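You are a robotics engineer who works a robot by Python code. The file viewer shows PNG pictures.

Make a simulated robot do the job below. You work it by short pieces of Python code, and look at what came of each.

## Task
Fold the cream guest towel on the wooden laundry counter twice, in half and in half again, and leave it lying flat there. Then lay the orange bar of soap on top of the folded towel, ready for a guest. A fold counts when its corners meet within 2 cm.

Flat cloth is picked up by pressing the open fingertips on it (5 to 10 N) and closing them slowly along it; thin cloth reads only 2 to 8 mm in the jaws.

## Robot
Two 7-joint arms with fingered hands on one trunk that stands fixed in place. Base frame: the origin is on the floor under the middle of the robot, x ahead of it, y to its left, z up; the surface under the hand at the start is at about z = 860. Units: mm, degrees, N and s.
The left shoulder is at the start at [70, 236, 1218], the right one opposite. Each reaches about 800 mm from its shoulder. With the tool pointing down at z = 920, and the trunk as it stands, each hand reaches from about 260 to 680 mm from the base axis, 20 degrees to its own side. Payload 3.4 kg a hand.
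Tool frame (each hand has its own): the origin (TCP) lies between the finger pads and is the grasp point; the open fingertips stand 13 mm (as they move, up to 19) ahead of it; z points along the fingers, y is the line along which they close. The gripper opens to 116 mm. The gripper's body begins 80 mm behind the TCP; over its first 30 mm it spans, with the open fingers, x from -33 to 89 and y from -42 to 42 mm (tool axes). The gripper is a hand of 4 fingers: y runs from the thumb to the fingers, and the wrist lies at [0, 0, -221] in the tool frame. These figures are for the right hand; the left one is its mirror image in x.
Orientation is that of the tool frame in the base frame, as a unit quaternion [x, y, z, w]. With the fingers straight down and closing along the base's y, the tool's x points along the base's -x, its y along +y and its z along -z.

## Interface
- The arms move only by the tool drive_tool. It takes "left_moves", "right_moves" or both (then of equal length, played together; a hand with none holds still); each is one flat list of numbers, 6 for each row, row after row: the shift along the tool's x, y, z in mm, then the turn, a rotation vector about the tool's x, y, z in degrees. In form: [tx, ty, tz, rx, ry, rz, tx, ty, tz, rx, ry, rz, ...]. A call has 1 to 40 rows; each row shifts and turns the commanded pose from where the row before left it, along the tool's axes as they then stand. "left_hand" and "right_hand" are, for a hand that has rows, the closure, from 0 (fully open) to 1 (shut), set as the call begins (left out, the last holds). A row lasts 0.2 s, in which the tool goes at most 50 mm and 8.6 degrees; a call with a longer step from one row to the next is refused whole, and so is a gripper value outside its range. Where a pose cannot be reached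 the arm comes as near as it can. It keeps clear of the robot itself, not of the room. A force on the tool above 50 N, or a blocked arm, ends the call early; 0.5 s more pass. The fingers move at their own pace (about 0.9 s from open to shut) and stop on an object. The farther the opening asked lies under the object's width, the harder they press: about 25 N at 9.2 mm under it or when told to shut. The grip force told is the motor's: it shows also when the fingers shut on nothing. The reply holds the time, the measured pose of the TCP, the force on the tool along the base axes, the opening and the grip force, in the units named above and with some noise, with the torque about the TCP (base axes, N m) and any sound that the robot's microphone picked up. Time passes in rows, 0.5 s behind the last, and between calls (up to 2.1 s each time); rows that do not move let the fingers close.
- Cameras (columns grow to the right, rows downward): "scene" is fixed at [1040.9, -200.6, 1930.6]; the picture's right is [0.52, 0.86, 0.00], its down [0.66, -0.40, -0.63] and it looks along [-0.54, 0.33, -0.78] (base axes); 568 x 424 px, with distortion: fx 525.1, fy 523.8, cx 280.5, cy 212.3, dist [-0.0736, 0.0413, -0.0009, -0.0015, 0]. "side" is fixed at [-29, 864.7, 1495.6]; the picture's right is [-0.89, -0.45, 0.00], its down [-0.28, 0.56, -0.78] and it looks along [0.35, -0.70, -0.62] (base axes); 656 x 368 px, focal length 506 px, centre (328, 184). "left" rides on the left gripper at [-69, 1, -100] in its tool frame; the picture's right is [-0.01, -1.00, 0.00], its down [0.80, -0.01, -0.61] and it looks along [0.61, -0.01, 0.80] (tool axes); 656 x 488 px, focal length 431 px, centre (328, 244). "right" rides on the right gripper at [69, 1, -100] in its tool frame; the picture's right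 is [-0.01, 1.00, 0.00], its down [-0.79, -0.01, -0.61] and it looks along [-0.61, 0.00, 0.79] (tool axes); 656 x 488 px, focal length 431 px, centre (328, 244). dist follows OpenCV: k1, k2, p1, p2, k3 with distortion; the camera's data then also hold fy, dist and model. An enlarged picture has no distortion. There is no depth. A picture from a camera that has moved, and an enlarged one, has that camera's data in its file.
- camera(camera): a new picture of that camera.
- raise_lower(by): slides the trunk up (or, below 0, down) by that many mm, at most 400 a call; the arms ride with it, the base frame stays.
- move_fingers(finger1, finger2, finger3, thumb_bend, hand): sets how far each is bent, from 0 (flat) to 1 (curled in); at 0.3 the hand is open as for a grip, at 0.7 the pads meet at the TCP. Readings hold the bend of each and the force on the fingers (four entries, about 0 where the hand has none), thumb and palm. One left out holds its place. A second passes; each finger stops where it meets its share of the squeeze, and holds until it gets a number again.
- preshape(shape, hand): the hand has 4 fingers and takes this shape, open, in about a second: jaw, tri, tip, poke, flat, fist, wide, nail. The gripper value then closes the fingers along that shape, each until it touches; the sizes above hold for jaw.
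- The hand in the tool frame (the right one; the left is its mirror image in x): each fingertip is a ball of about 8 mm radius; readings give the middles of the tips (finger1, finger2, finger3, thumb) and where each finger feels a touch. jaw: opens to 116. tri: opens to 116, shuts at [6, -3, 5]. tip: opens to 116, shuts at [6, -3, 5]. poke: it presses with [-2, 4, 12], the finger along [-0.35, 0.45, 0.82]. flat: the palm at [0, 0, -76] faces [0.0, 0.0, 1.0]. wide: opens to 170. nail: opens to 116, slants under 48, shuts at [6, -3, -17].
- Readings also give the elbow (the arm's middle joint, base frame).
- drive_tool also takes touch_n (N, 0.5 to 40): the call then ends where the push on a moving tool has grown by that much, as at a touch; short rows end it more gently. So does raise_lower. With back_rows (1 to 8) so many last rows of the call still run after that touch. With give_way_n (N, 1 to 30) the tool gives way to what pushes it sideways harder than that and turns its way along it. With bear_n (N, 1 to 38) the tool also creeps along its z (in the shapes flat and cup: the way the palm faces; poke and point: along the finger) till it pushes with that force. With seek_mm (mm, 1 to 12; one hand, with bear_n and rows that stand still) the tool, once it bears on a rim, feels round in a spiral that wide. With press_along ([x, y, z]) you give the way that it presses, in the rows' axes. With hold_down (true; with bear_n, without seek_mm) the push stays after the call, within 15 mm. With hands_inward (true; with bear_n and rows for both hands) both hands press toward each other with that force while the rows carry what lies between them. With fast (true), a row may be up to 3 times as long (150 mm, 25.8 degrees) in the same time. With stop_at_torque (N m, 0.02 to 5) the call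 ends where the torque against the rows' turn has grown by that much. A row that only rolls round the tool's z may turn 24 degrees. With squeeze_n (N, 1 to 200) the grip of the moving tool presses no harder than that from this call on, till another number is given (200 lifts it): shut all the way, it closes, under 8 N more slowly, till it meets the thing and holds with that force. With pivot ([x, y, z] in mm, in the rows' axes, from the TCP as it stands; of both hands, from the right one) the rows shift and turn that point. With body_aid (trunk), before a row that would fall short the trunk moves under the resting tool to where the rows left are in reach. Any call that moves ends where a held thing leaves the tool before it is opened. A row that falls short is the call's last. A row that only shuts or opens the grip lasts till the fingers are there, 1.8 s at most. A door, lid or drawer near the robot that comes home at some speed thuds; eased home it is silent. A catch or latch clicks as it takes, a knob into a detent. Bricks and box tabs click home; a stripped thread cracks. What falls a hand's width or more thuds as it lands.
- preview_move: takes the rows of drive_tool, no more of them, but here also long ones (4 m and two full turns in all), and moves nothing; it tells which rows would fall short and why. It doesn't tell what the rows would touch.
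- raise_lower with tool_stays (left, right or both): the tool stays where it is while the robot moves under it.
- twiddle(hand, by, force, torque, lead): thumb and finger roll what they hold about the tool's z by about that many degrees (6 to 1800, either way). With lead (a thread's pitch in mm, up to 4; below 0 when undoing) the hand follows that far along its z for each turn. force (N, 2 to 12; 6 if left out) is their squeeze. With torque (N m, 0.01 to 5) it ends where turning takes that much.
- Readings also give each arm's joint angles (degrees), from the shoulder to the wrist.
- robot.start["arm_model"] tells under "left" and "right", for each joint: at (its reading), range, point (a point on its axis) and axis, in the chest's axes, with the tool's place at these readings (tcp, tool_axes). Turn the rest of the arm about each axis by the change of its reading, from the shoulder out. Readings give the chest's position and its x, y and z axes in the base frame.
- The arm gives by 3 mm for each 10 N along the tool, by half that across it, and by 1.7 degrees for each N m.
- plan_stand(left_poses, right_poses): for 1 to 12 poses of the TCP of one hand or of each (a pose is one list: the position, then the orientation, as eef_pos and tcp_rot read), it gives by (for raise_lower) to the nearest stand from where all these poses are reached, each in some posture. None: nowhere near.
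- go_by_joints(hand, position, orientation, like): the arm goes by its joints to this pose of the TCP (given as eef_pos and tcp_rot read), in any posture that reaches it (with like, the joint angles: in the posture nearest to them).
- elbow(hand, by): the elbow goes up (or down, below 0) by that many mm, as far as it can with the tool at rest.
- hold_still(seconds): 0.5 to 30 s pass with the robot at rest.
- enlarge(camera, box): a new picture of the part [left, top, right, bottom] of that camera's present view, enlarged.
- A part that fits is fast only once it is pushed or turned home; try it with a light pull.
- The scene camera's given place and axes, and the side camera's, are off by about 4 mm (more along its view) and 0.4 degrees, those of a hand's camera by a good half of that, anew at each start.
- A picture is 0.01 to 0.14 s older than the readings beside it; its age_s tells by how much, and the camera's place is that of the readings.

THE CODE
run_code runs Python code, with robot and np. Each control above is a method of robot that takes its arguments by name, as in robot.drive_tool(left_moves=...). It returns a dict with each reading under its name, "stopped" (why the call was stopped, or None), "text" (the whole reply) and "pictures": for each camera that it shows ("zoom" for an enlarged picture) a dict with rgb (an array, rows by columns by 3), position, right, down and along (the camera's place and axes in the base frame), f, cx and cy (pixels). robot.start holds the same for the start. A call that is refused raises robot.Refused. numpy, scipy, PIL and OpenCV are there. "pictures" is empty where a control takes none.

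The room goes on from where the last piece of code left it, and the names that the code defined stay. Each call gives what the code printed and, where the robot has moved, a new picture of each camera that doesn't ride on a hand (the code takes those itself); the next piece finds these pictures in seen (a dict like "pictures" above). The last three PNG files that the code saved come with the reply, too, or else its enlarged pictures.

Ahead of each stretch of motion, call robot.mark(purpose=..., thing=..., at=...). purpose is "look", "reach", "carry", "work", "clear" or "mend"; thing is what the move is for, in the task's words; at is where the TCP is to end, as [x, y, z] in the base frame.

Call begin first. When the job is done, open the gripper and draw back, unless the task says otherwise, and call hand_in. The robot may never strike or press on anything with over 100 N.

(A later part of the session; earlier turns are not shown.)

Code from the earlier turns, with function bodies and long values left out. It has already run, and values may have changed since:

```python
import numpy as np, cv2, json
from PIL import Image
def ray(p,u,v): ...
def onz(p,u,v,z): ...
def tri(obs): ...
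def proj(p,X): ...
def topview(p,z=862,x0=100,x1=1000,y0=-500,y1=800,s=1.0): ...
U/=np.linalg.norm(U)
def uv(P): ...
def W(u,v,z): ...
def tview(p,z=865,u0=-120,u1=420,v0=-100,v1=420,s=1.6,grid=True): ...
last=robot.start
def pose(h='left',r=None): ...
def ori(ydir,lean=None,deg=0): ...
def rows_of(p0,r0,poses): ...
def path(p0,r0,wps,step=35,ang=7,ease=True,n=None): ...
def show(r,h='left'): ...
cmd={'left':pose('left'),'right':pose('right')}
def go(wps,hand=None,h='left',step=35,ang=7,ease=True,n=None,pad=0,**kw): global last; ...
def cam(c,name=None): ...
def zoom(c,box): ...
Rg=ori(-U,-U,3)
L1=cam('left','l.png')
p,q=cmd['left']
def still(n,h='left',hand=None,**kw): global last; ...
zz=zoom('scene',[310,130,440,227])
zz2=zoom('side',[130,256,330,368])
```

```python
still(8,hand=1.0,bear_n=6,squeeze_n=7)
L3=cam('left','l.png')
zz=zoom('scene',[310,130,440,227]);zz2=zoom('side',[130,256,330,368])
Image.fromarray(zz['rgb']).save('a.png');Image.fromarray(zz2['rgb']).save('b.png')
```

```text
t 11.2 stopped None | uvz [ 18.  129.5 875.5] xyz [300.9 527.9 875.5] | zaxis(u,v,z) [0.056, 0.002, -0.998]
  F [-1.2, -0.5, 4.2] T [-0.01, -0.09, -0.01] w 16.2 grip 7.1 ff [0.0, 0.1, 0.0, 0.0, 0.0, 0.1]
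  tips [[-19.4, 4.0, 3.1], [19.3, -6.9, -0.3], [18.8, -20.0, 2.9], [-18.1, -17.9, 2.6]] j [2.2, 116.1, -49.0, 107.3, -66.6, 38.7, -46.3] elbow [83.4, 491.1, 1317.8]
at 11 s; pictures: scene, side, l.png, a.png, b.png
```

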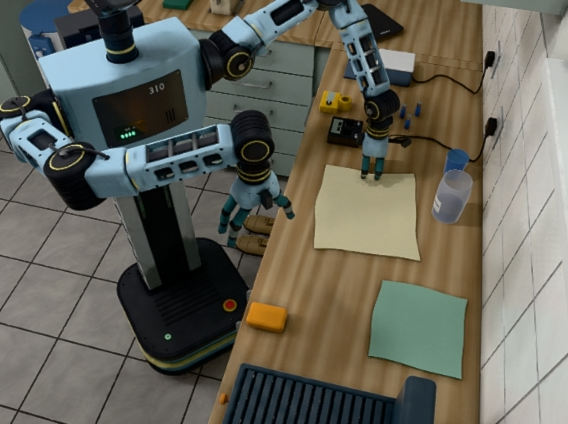

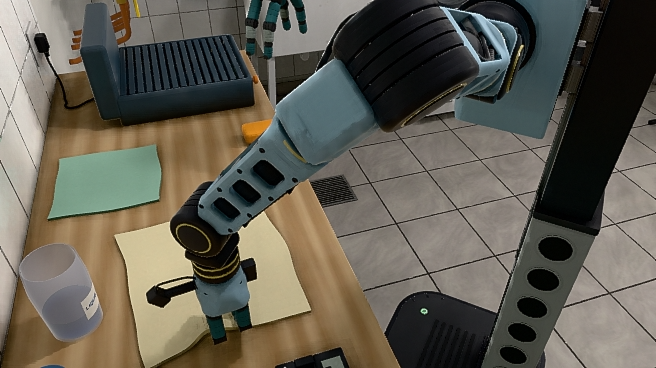

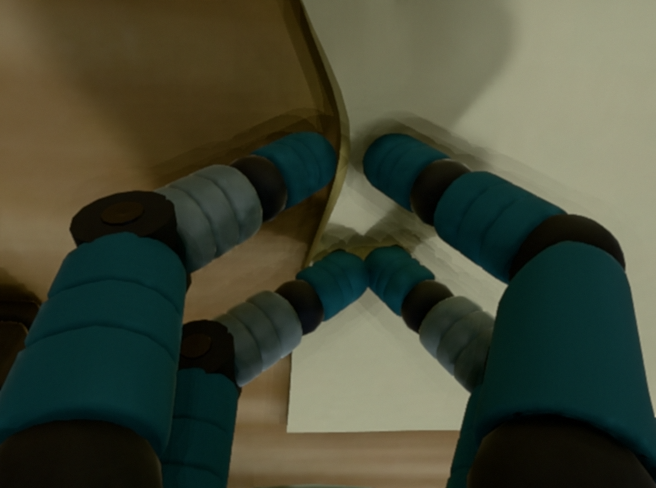

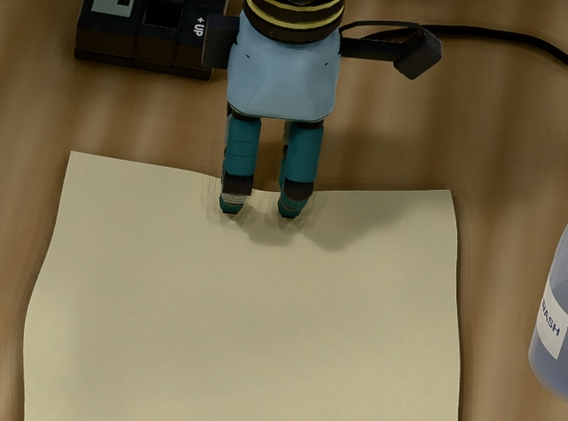

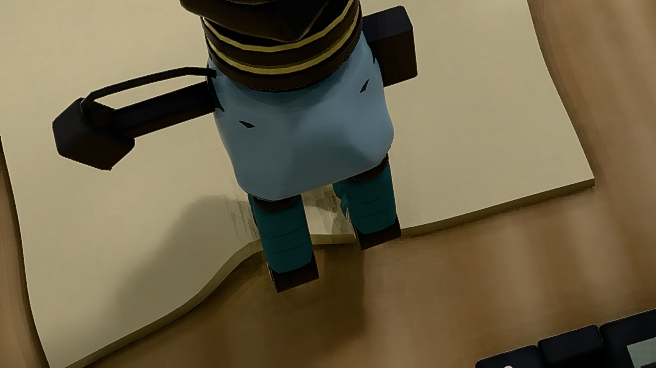

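```python
zl=zoom('left',[220,60,480,330]);Image.fromarray(zl['rgb']).save('l.png')
zz2=zoom('side',[170,300,280,362]);Image.fromarray(zz2['rgb']).save('b.png')
zz=zoom('scene',[345,150,405,195]);Image.fromarray(zz['rgb']).save('a.png')
print(last['text'])
```

```text
time_s: 11.2
left_eef_pos: [300.9, 527.9, 875.5]
left_tcp_rot: [-0.428, 0.903, -0.025, 0.013]
left_contact_force: [-1.2, -0.5, 4.2]
left_mean force: [-1.54, 1.11, 5.21]
left_torque: [-0.01, -0.09, -0.01]
left_gripper_width: 16.2
left_grip_force: 7.1
left_shape: jaw
left_bend: [0.72, 0.77, 0.62, 0.61]
left_finger forces: [0.0, 0.1, 0.0, 0.0, 0.0, 0.1]
left_fingertips: [[-19.4, 4.0, 3.1], [19.3, -6.9, -0.3], [18.8, -20.0, 2.9], [-18.1, -17.9, 2.6]]
left_joint angles: [2.2, 116.1, -49.0, 107.3, -66.6, 38.7, -46.3]
left_elbow: [83.4, 491.1, 1317.8]
right_eef_pos: [465.5, 84.3, 1118.8]
right_tcp_rot: [0.0, 1.0, -0.001, -0.001]
right_contact_force: [-0.2, -0.8, -0.9]
right_mean force: [-0.01, -0.08, -0.24]
right_torque: [-0.01, 0.03, 0.0]
right_gripper_width: 115.8
right_grip_force: 0.0
right_shape: jaw
right_bend: [0.3, 0.3, 0.3, 0.3]
right_finger forces: [0.0, 0.0, 0.1, 0.1, 0.1, 0.0]
right_fingertips: [[19.2, 66.2, 5.6], [-19.2, 66.1, 4.8], [-19.0, -65.4, 5.0], [18.6, -66.4, 4.8]]
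right_joint angles: [101.6, -5.1, -81.5, 62.7, -83.0, 101.8, 159.4]
right_elbow: [334.0, -183.3, 1276.9]
left joints allow a turn about the tool's z of: [130.0, -290.0]
trunk travel left (down, up): [-725.0, 215.0]
chest position: [2.0, 1.8, 1216.7]
chest axes: [[1.0, 0.0, -0.0017], [0.0, 1.0, -0.0016], [0.0017, 0.0016, 1.0]]
at 11 s; pictures: l.png, b.png, a.png
```

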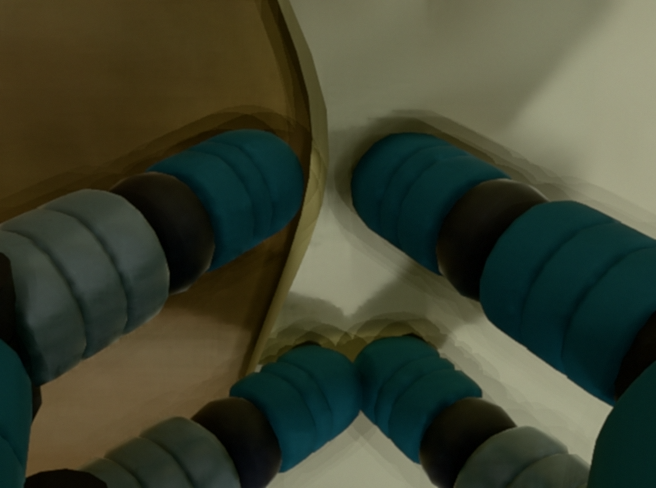

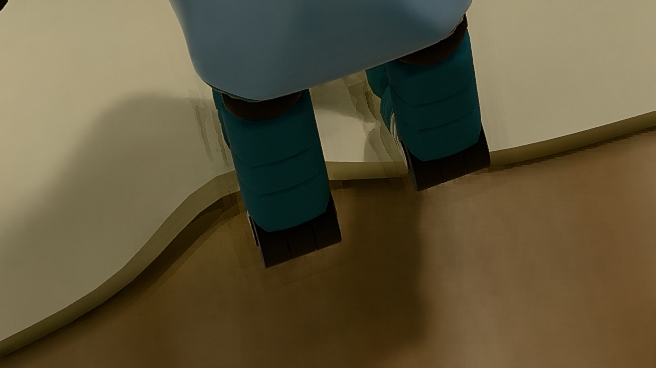

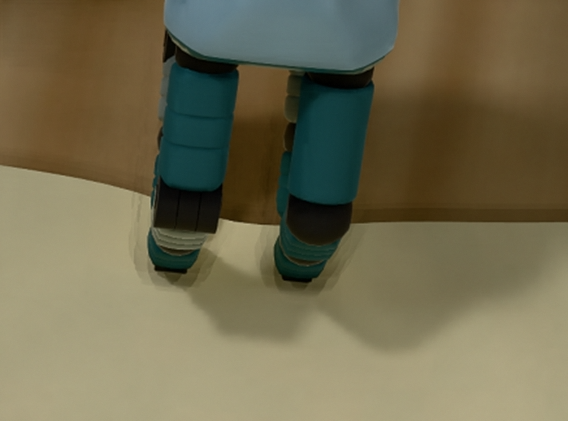

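```python
def tops(z=865,name='t.png',box_s=(285,120,465,285),box_d=(70,170,380,368),**kw):
    a=zoom('scene',box_s);b=zoom('side',box_d)
    kw={**dict(u0=-60,u1=380,v0=-70,v1=320,s=1.8),**kw}
    Image.fromarray(np.hstack([tview(a,z,**kw),tview(b,z,**kw)])).save(name)
    return a,b
tops(name='t0.png')
robot.mark(purpose='work',thing='cream guest towel',at=W(45,127,945).tolist())
p,q=cmd['left']
go([(W(20,129,895),q),(W(42,128,942),ori(-U))],step=14,squeeze_n=12)
L4=cam('left','l.png')
zz2=zoom('side',[100,220,360,368]);Image.fromarray(zz2['rgb']).save('b.png')
```

```text
t 12.3 stopped stopped in row 3 (left hand): the held thing left the tool; the commanded pose is now the measured one | uvz [ 18.4 131.2 879.5] xyz [302.3 528.9 879.5] | zaxis(u,v,z) [0.052, 0.002, -0.999]
  F [0.1, -0.8, 0.3] T [-0.03, 0.03, 0.0] w 5.5 grip 0.1 ff [0.0, 0.0, 0.0, 0.0, 0.0, 0.0]
  tips [[-19.1, 3.2, 3.9], [18.9, 3.5, 4.0], [19.0, -17.6, 4.0], [-17.9, -12.3, 4.8]] j [2.8, 117.0, -49.1, 107.8, -66.0, 39.3, -46.5] elbow [84.2, 488.8, 1325.4]
at 12 s; pictures: scene, side, t0.png, l.png, b.png
```

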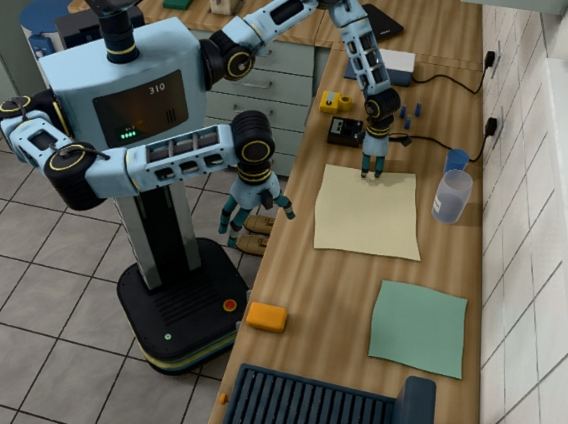

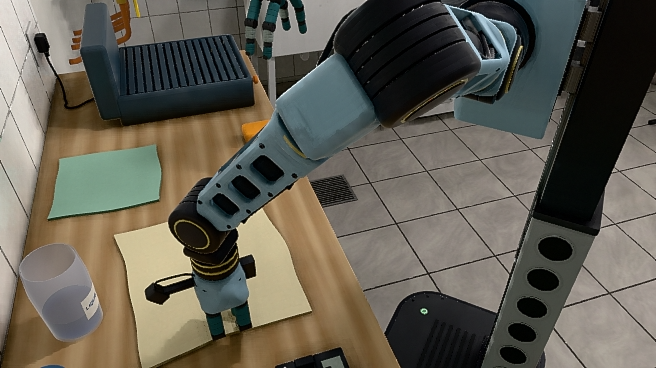

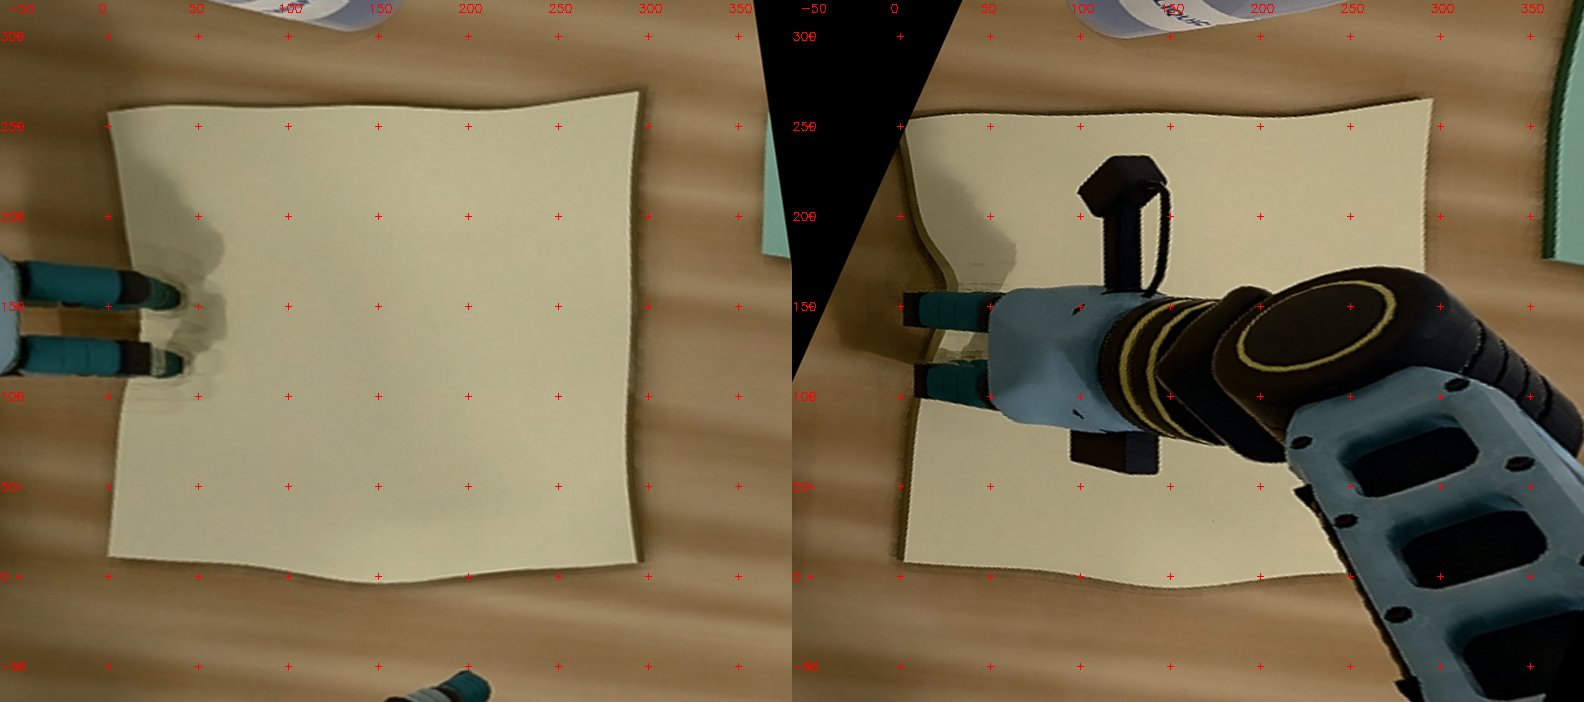

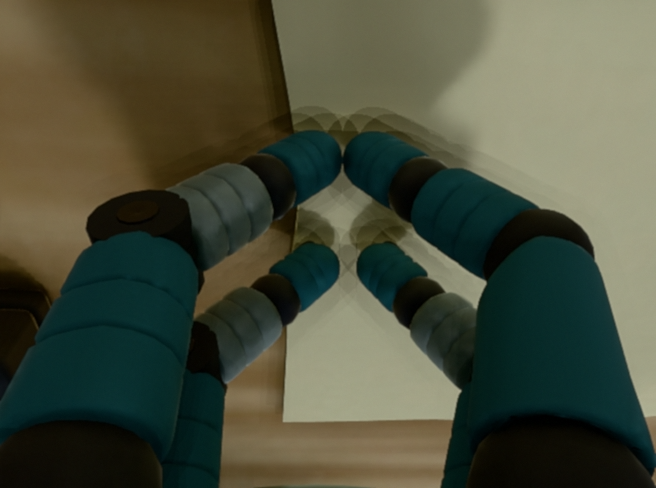

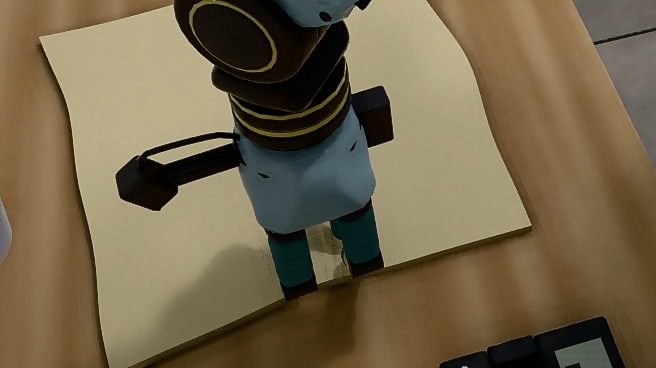

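```python
tops(name='t0.png')
L4=cam('left')
Image.fromarray(tview(L4,865,u0=-60,u1=140,v0=-30,v1=200,s=3.5)).save('t.png')
still_txt=last['text'];print(still_txt)
```

```text
time_s: 12.3
left_eef_pos: [302.3, 528.9, 879.5]
left_tcp_rot: [-0.427, 0.904, -0.023, 0.012]
left_contact_force: [0.1, -0.8, 0.3]
left_torque: [-0.03, 0.03, 0.0]
left_gripper_width: 5.5
left_grip_force: 0.1
left_shape: jaw
left_bend: [0.72, 0.72, 0.63, 0.67]
left_finger forces: [0.0, 0.0, 0.0, 0.0, 0.0, 0.0]
left_fingertips: [[-19.1, 3.2, 3.9], [18.9, 3.5, 4.0], [19.0, -17.6, 4.0], [-17.9, -12.3, 4.8]]
left_joint angles: [2.8, 117.0, -49.1, 107.8, -66.0, 39.3, -46.5]
left_elbow: [84.2, 488.8, 1325.4]
right_eef_pos: [467.0, 87.1, 1119.0]
right_tcp_rot: [0.0, 1.0, -0.001, -0.001]
right_contact_force: [-0.1, -0.7, 0.3]
right_torque: [0.0, 0.01, 0.02]
right_gripper_width: 115.8
right_grip_force: 0.0
right_shape: jaw
right_bend: [0.3, 0.3, 0.3, 0.3]
right_finger forces: [0.0, 0.1, 0.0, 0.0, 0.1, 0.1]
right_fingertips: [[19.2, 66.2, 5.6], [-19.2, 66.1, 4.8], [-19.0, -65.4, 5.0], [18.6, -66.4, 4.8]]
right_joint angles: [101.6, -5.1, -81.5, 62.8, -82.9, 101.8, 159.5]
right_elbow: [333.5, -186.6, 1272.9]
left joints allow a turn about the tool's z of: [130.0, -280.0]
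trunk travel left (down, up): [-725.0, 215.0]
chest position: [3.0, 2.9, 1216.8]
chest axes: [[1.0, 0.0, -0.0024], [0.0, 1.0, -0.0023], [0.0024, 0.0023, 1.0]]
stopped in row 3 (left hand): the held thing left the tool; the commanded pose is now the measured one
at 12 s; pictures: t0.png, t.png
```

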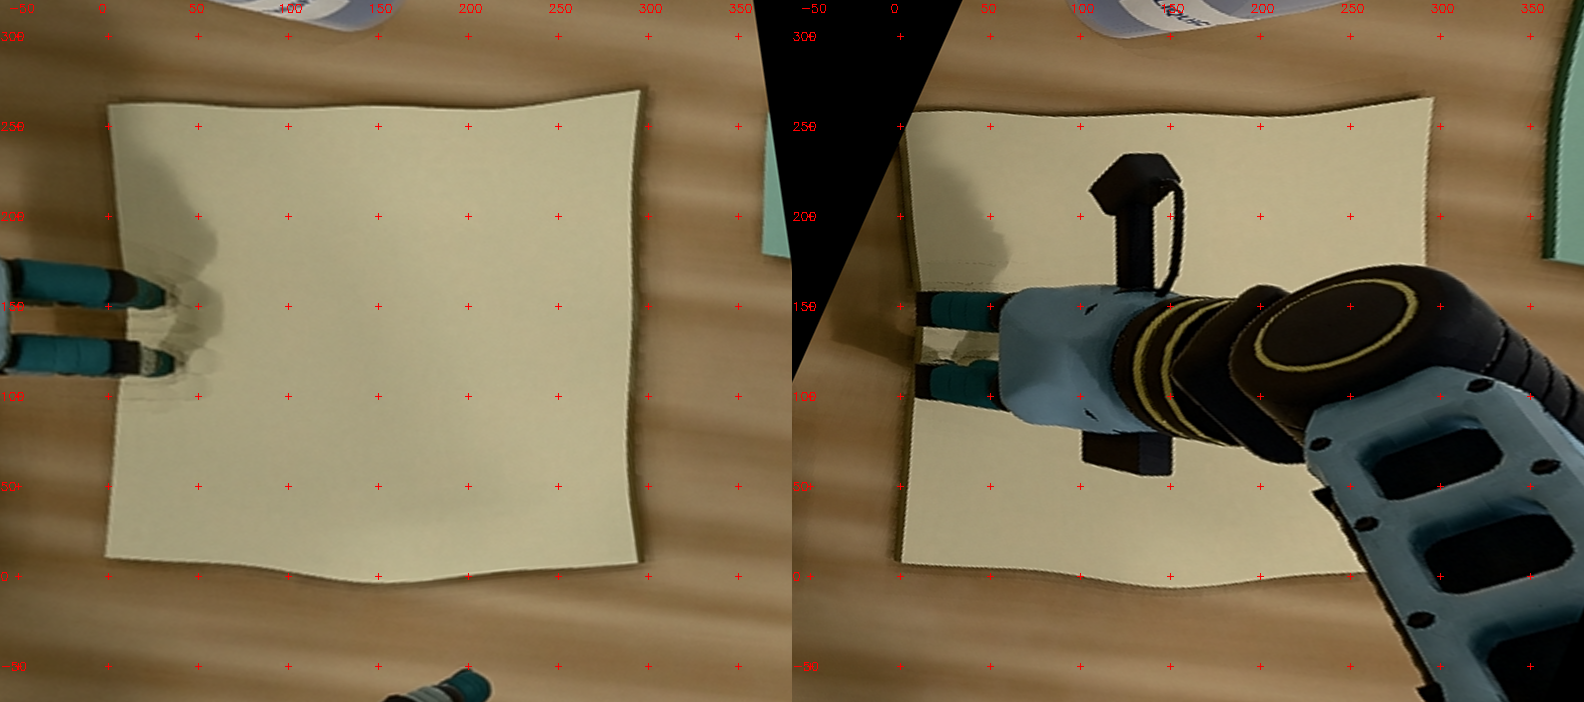

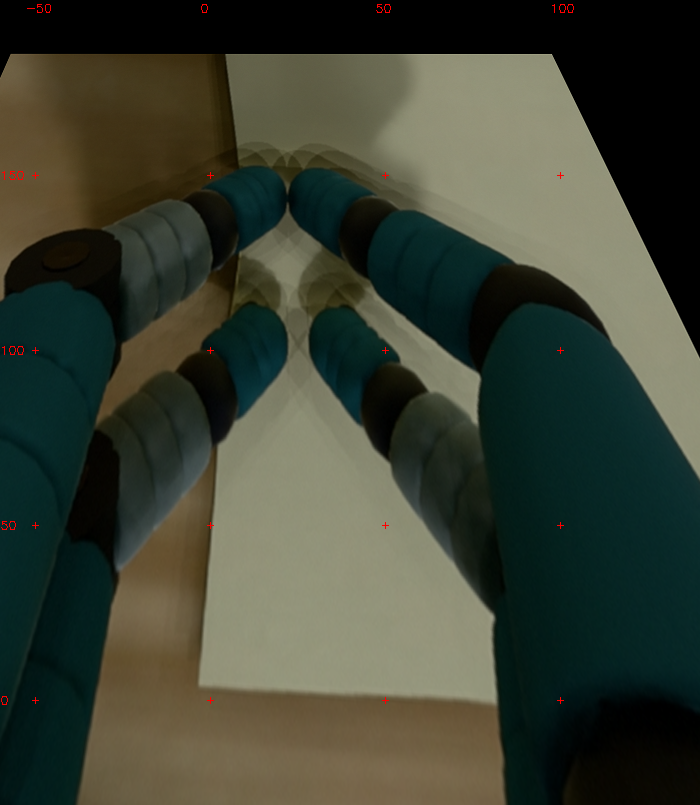

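```python
def enh(rgb,lo=None,hi=None,blur=1.0):
    g=cv2.GaussianBlur(rgb.astype(np.float32).mean(2),(0,0),blur)
    lo=lo if lo is not None else np.percentile(g,45);hi=hi if hi is not None else np.percentile(g,99.5)
    return np.clip((g-lo)/(hi-lo)*255,0,255).astype(np.uint8)
a=zoom('scene',[300,150,440,275]);b=zoom('side',[90,180,340,368]);c=zoom('left',[200,0,656,340])
Image.fromarray(enh(a['rgb'])).save('a.png');Image.fromarray(enh(b['rgb'])).save('b.png');Image.fromarray(enh(c['rgb'])).save('c.png')
```

```text
at 12 s; pictures: a.png, b.png, c.png
```

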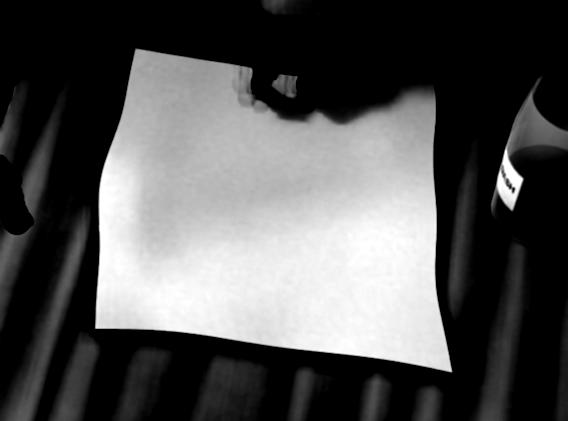

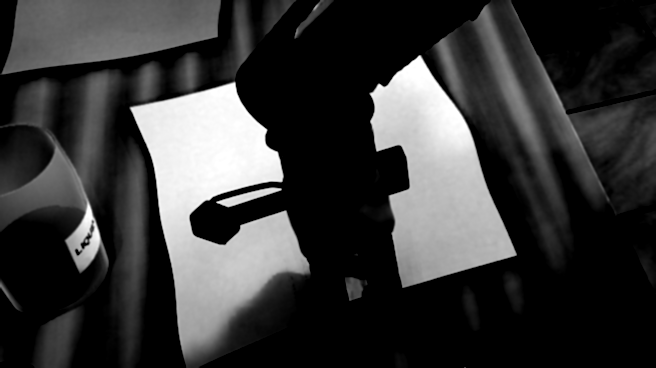

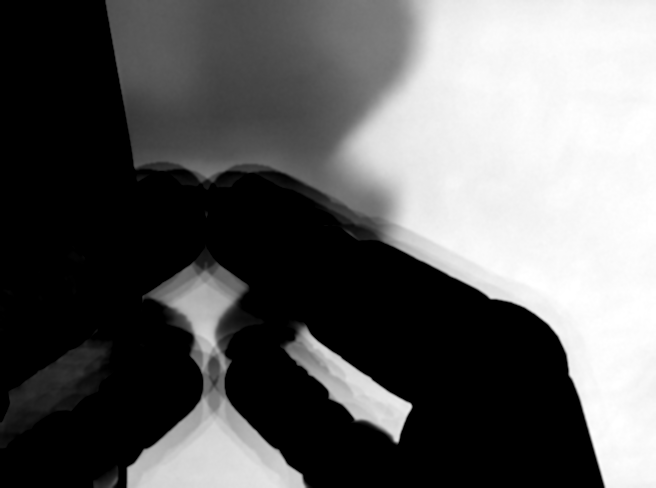

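```python
robot.mark(purpose='mend',thing='cream guest towel',at=W(56,130,878).tolist())
go([(W(28,130,890),ori(-U,-U,2)),(W(54,130,890),ori(-U))],hand=0.38,step=14,squeeze_n=200,pad=2)
tops(name='t0.png')
L4=cam('left','l.png')
Image.fromarray(tview(L4,865,u0=-60,u1=140,v0=-30,v1=200,s=3.5)).save('t.png')
```

```text
t 13.8 stopped None | uvz [ 53.1 128.2 889.8] xyz [327.3 504.6 889.8] | zaxis(u,v,z) [0.001, -0.003, -1.0]
  F [0.6, 0.4, -0.2] T [0.0, 0.03, 0.03] w 72.4 grip 0.0 ff [0.1, 0.0, 0.0, 0.0, 0.0, 0.0]
  tips [[-18.6, 44.1, 4.6], [18.3, 44.3, 5.2], [19.8, -43.4, 4.8], [-18.9, -44.8, 4.7]] j [-3.6, 115.3, -36.6, 108.6, -72.3, 45.9, -35.8] elbow [99.1, 490.2, 1319.1]
at 14 s; pictures: scene, side, t0.png, l.png, t.png
```

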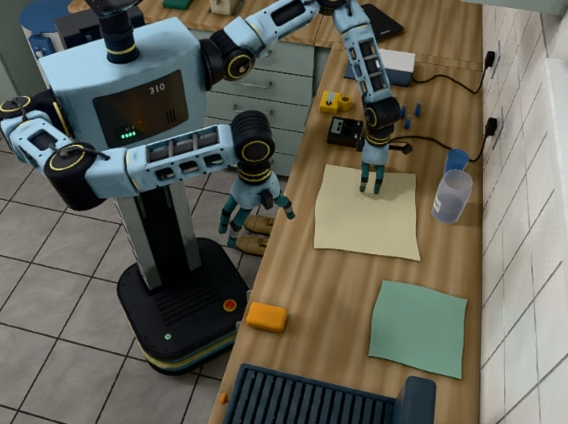

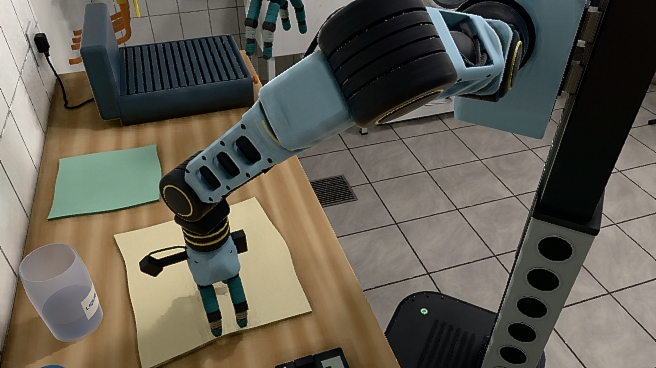

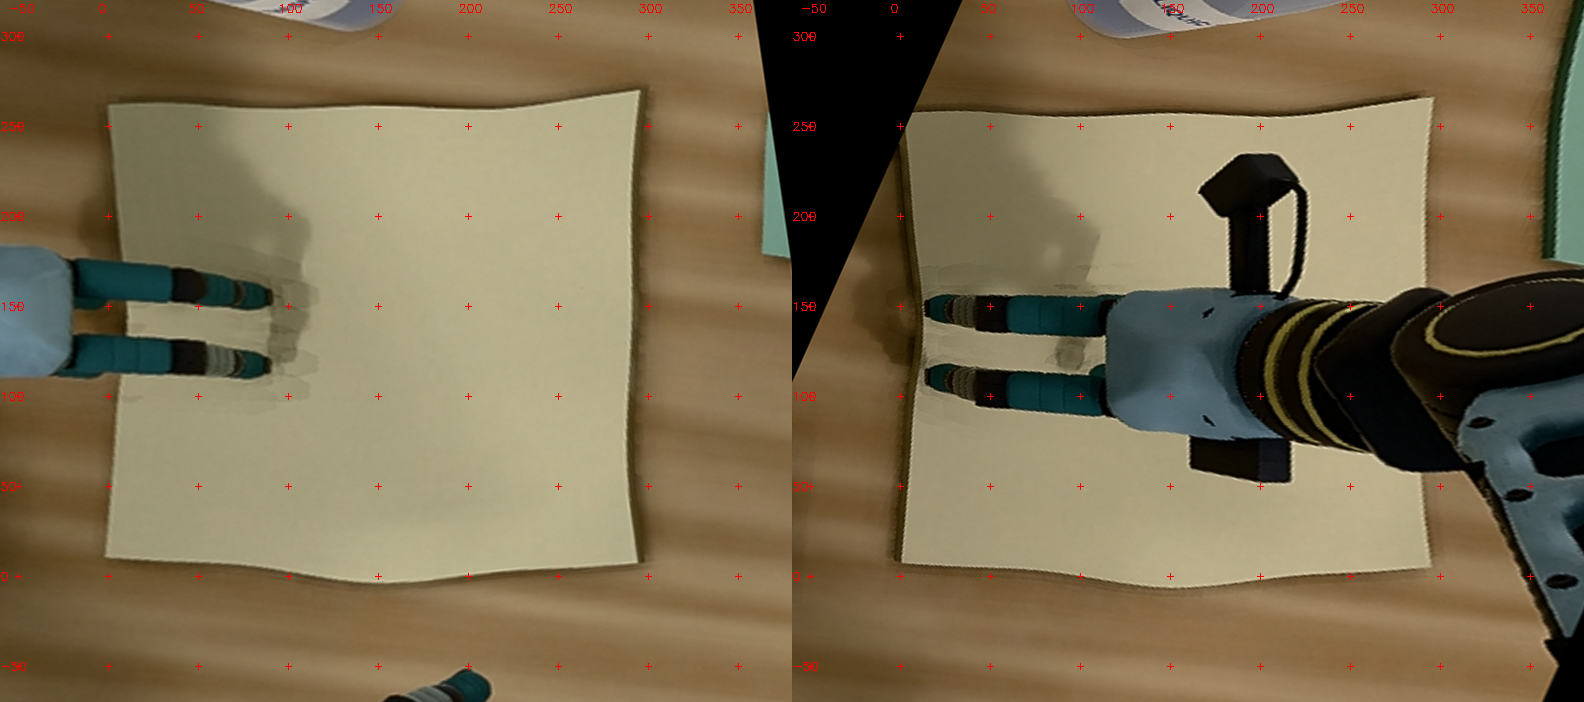

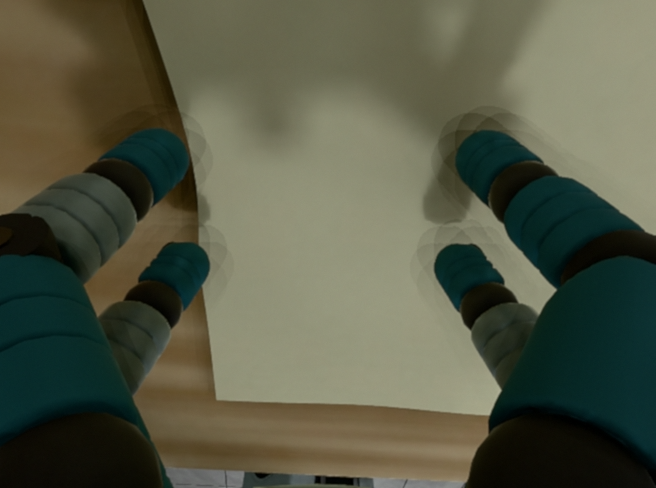

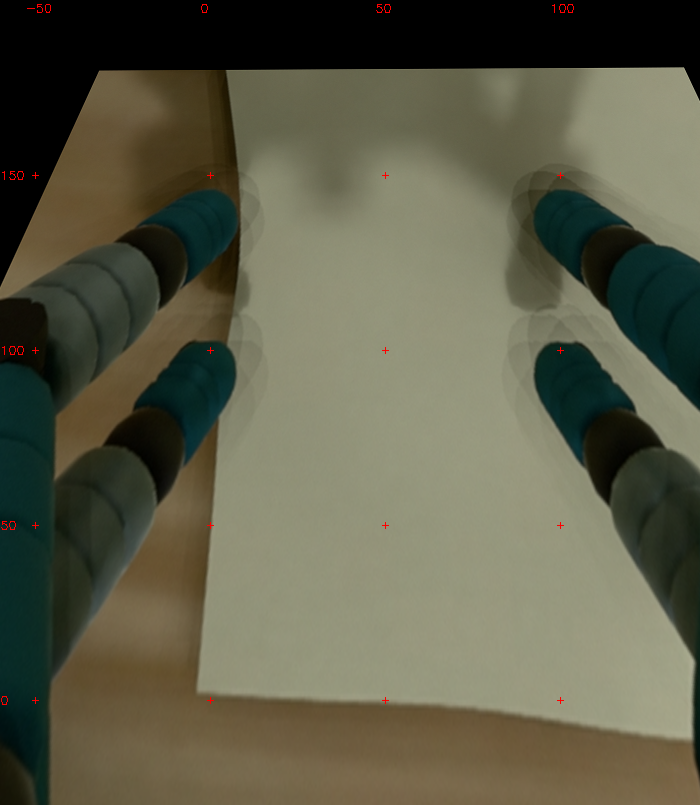

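```python
robot.mark(purpose='work',thing='cream guest towel',at=W(61,129,876).tolist())
go([(W(61,130,881),ori(-U))],n=2,ease=False)
still(4,bear_n=8)
still(12,hand=1.0,bear_n=8,squeeze_n=7.5)
L3=cam('left','l.png')
zz=zoom('scene',[300,130,440,235]);zz2=zoom('side',[110,240,340,368])
Image.fromarray(zz['rgb']).save('a.png');Image.fromarray(zz2['rgb']).save('b.png')
```

```text
t 14.7 stopped None | uvz [ 61.4 128.6 880.9] xyz [333.9 499.7 880.9] | zaxis(u,v,z) [0.001, -0.003, -1.0]
  F [0.0, -0.3, 0.0] T [-0.04, 0.0, 0.01] w 72.4 grip 0.1 ff [0.1, 0.0, 0.1, 0.1, 0.1, 0.0]
  tips [[-18.6, 44.1, 4.6], [18.3, 44.3, 5.2], [19.8, -43.4, 4.8], [-18.9, -44.8, 4.7]] j [-6.1, 113.1, -33.8, 107.8, -74.8, 46.4, -33.7] elbow [103.7, 494.5, 1306.0]
t 15.9 stopped None | uvz [ 59.5 128.1 876.4] xyz [332.1 500.5 876.4] | zaxis(u,v,z) [0.001, 0.002, -1.0]
  F [-0.6, 0.9, 7.4] T [0.12, 0.0, 0.01] w 70.3 grip 0.0 ff [0.1, 0.0, 0.0, 0.0, 0.0, 0.0]
  tips [[-18.6, 44.1, 4.6], [19.8, 44.8, 4.0], [19.1, -43.7, 3.3], [-19.0, -44.1, 4.1]] j [-7.0, 112.2, -33.3, 107.3, -75.9, 46.1, -33.2] elbow [104.2, 495.0, 1302.1]
t 19.0 stopped None | uvz [ 60.4 128.7 875.9] xyz [333.2 500.4 875.9] | zaxis(u,v,z) [0.003, 0.001, -1.0]
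  F [0.0, 1.1, 5.9] T [0.09, -0.02, 0.01] w 17.9 grip 7.0 ff [0.0, 0.0, 0.0, 0.0, 0.0, 0.0]
  tips [[-18.7, 14.3, 3.3], [19.0, 11.8, 2.2], [18.9, -11.3, 1.7], [-18.9, -11.8, 3.2]] j [-7.1, 112.0, -33.2, 107.2, -76.1, 46.1, -33.2] elbow [104.5, 494.5, 1304.6]
at 20 s; pictures: scene, side, l.png, a.png, b.png
```

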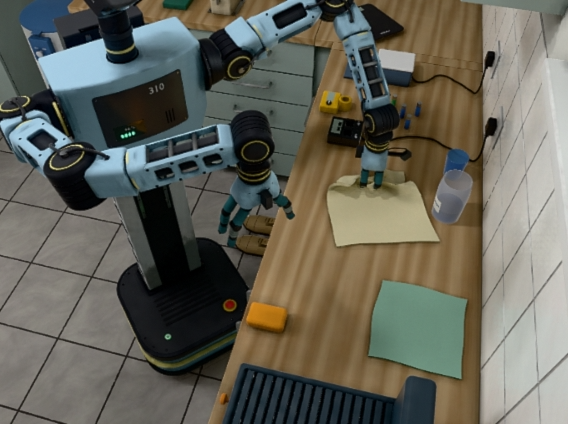

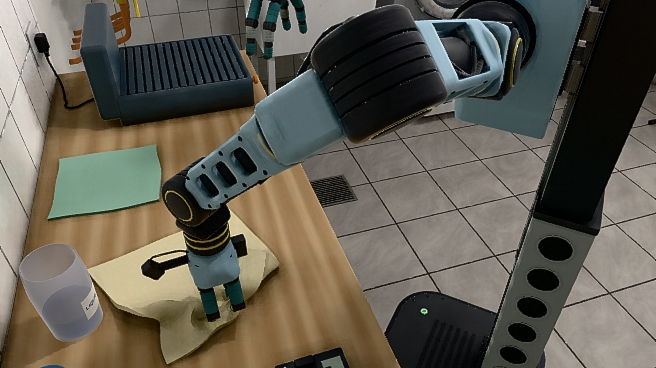

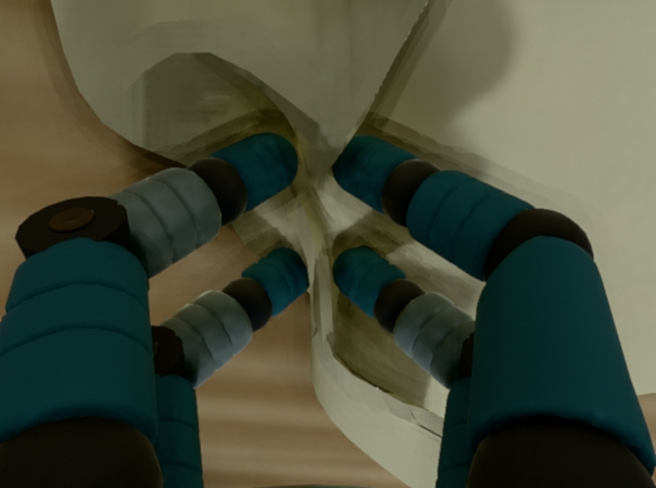

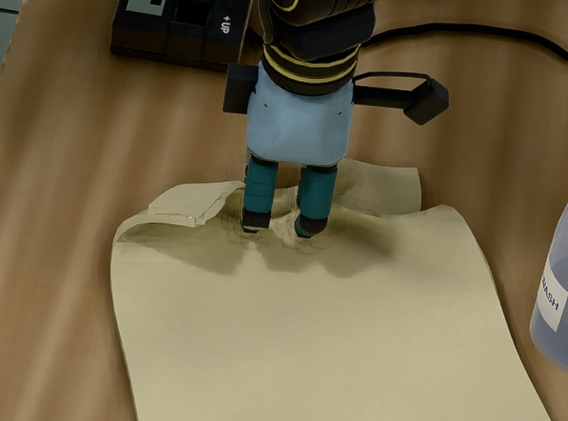

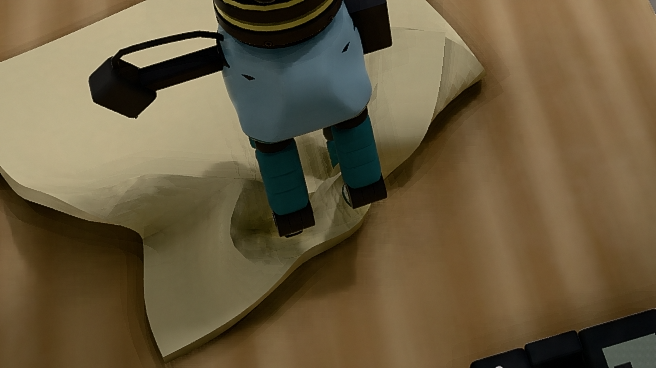

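```python
a,b=tops(name='t0.png',box_s=(295,130,475,280),box_d=(60,180,340,368),v1=360)
Image.fromarray(a['rgb']).save('a.png');Image.fromarray(b['rgb']).save('b.png')
```

```text
at 20 s; pictures: t0.png, a.png, b.png
```

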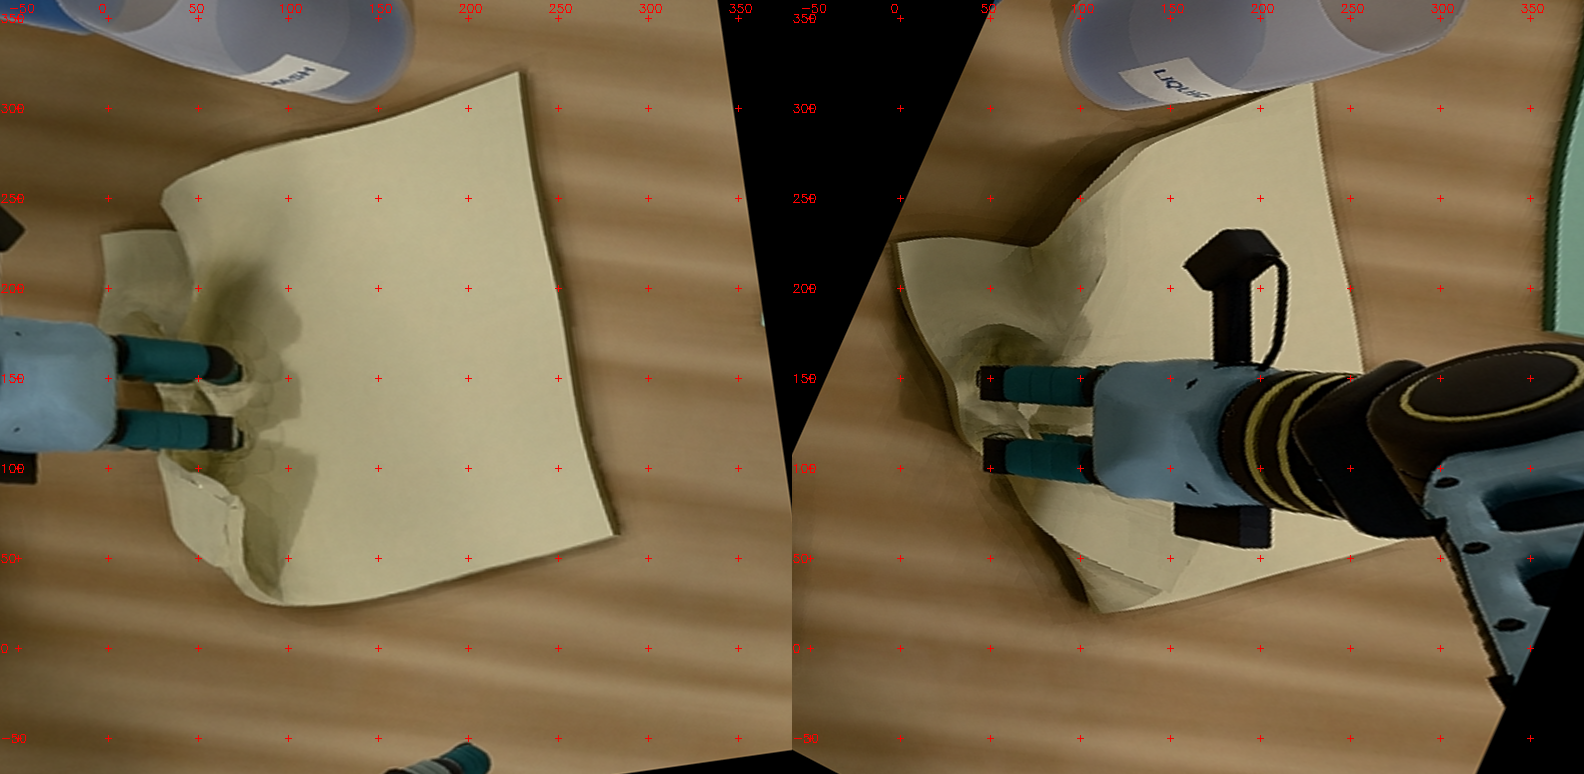

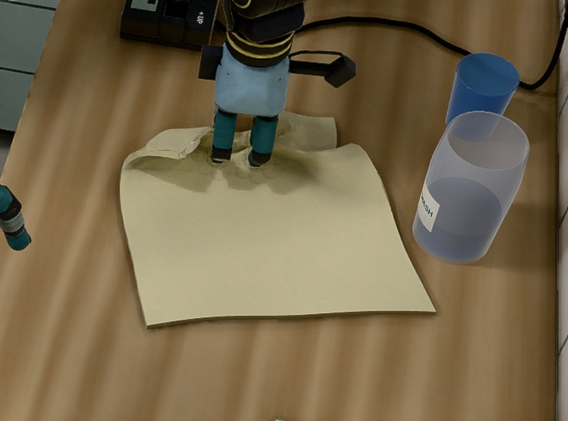

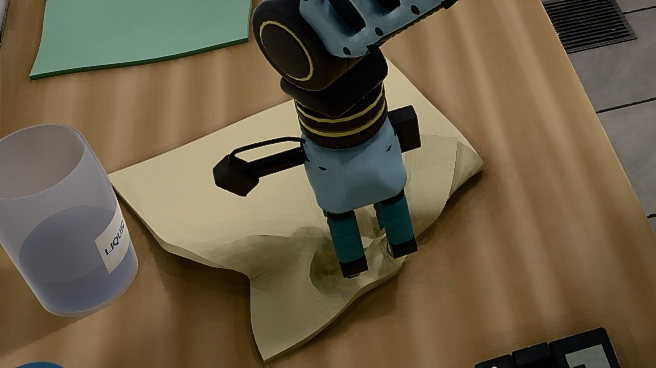

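```python
robot.mark(purpose='work',thing='cream guest towel',at=W(135,118,1010).tolist())
go([(W(68,128,905),ori(-U)),(W(135,118,1010),ori(-U))],step=20)
def views(bs=(290,90,490,280),bd=(60,150,380,368),hand=True):
    a=zoom('scene',bs);b=zoom('side',bd)
    Image.fromarray(a['rgb']).save('a.png');Image.fromarray(b['rgb']).save('b.png')
    l=cam('left','l.png') if hand else None
    return a,b,l
a,b,l=views()
```

```text
t 22.3 stopped None | uvz [ 136.8  117.8 1005.8] xyz [ 385.5  443.6 1005.8] | zaxis(u,v,z) [-0.002, 0.001, -1.0]
  F [-0.2, -0.7, -0.6] T [0.04, 0.02, -0.01] w 9.6 grip 7.6 ff [0.1, 0.0, 0.0, 0.0, 0.0, 0.0]
  tips [[-19.0, 11.9, 2.5], [19.2, 10.3, 3.9], [18.2, -9.6, 2.5], [-17.7, -7.3, 2.7]] j [-3.0, 121.5, -15.0, 111.3, -64.6, 63.7, -27.2] elbow [105.4, 471.2, 1353.2]
at 23 s; pictures: scene, side, a.png, b.png, l.png
```

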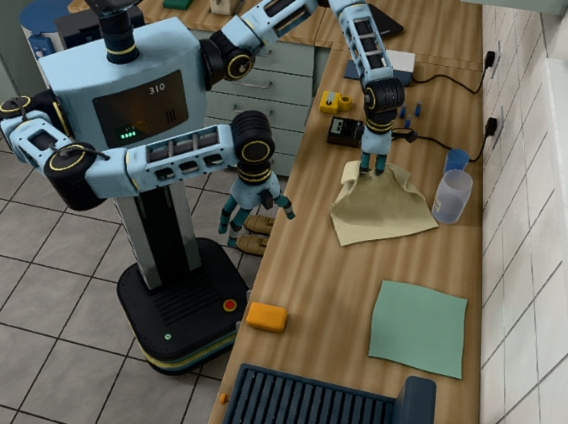

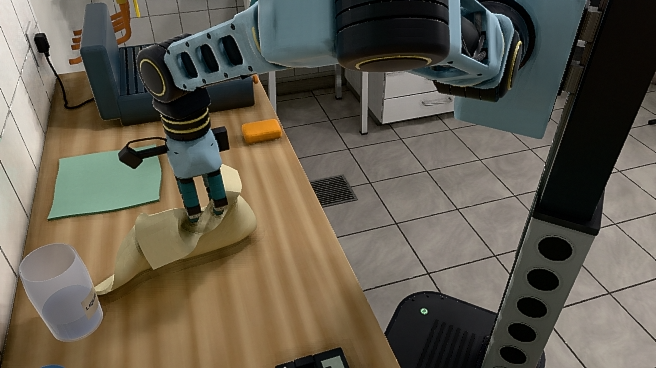

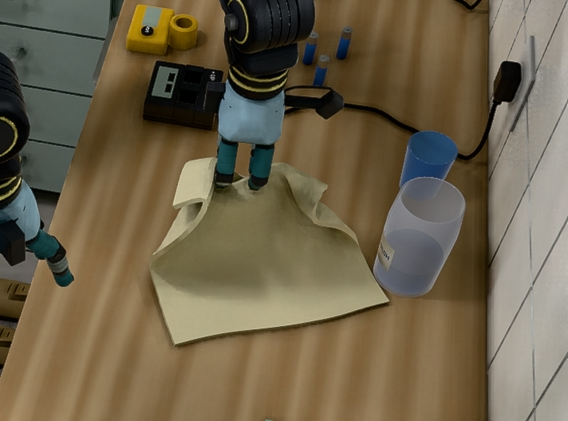

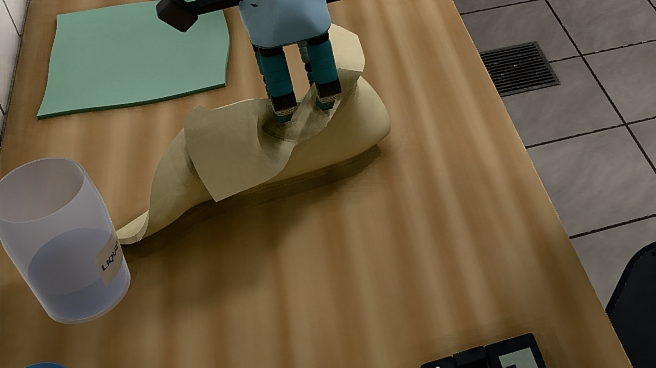

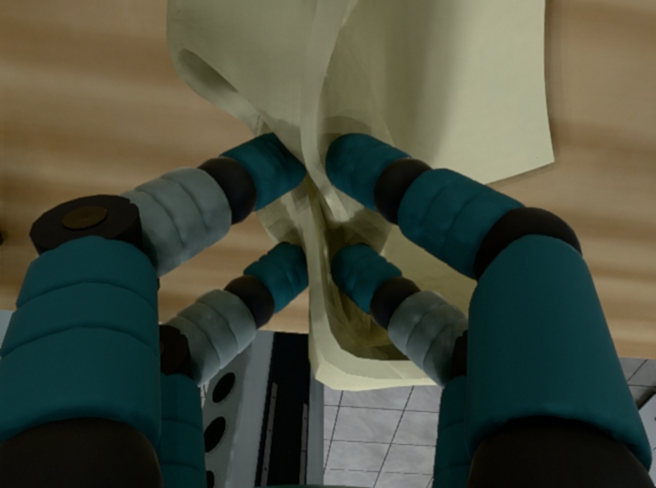

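```python
a=zoom('scene',[320,145,450,255]);b=zoom('side',[85,150,285,310])
Image.fromarray(cv2.resize(a['rgb'],None,fx=1.6,fy=1.6,interpolation=cv2.INTER_CUBIC)).save('a.png');Image.fromarray(cv2.resize(b['rgb'],None,fx=1.6,fy=1.6,interpolation=cv2.INTER_CUBIC)).save('b.png')
print(a['rgb'].shape,b['rgb'].shape)
Image.fromarray(tview(a,865,u0=0,u1=380,v0=-30,v1=350,s=2)).save('t.png')
```

```text
(421, 568, 3) (368, 656, 3)
at 23 s; pictures: a.png, b.png, t.png
```

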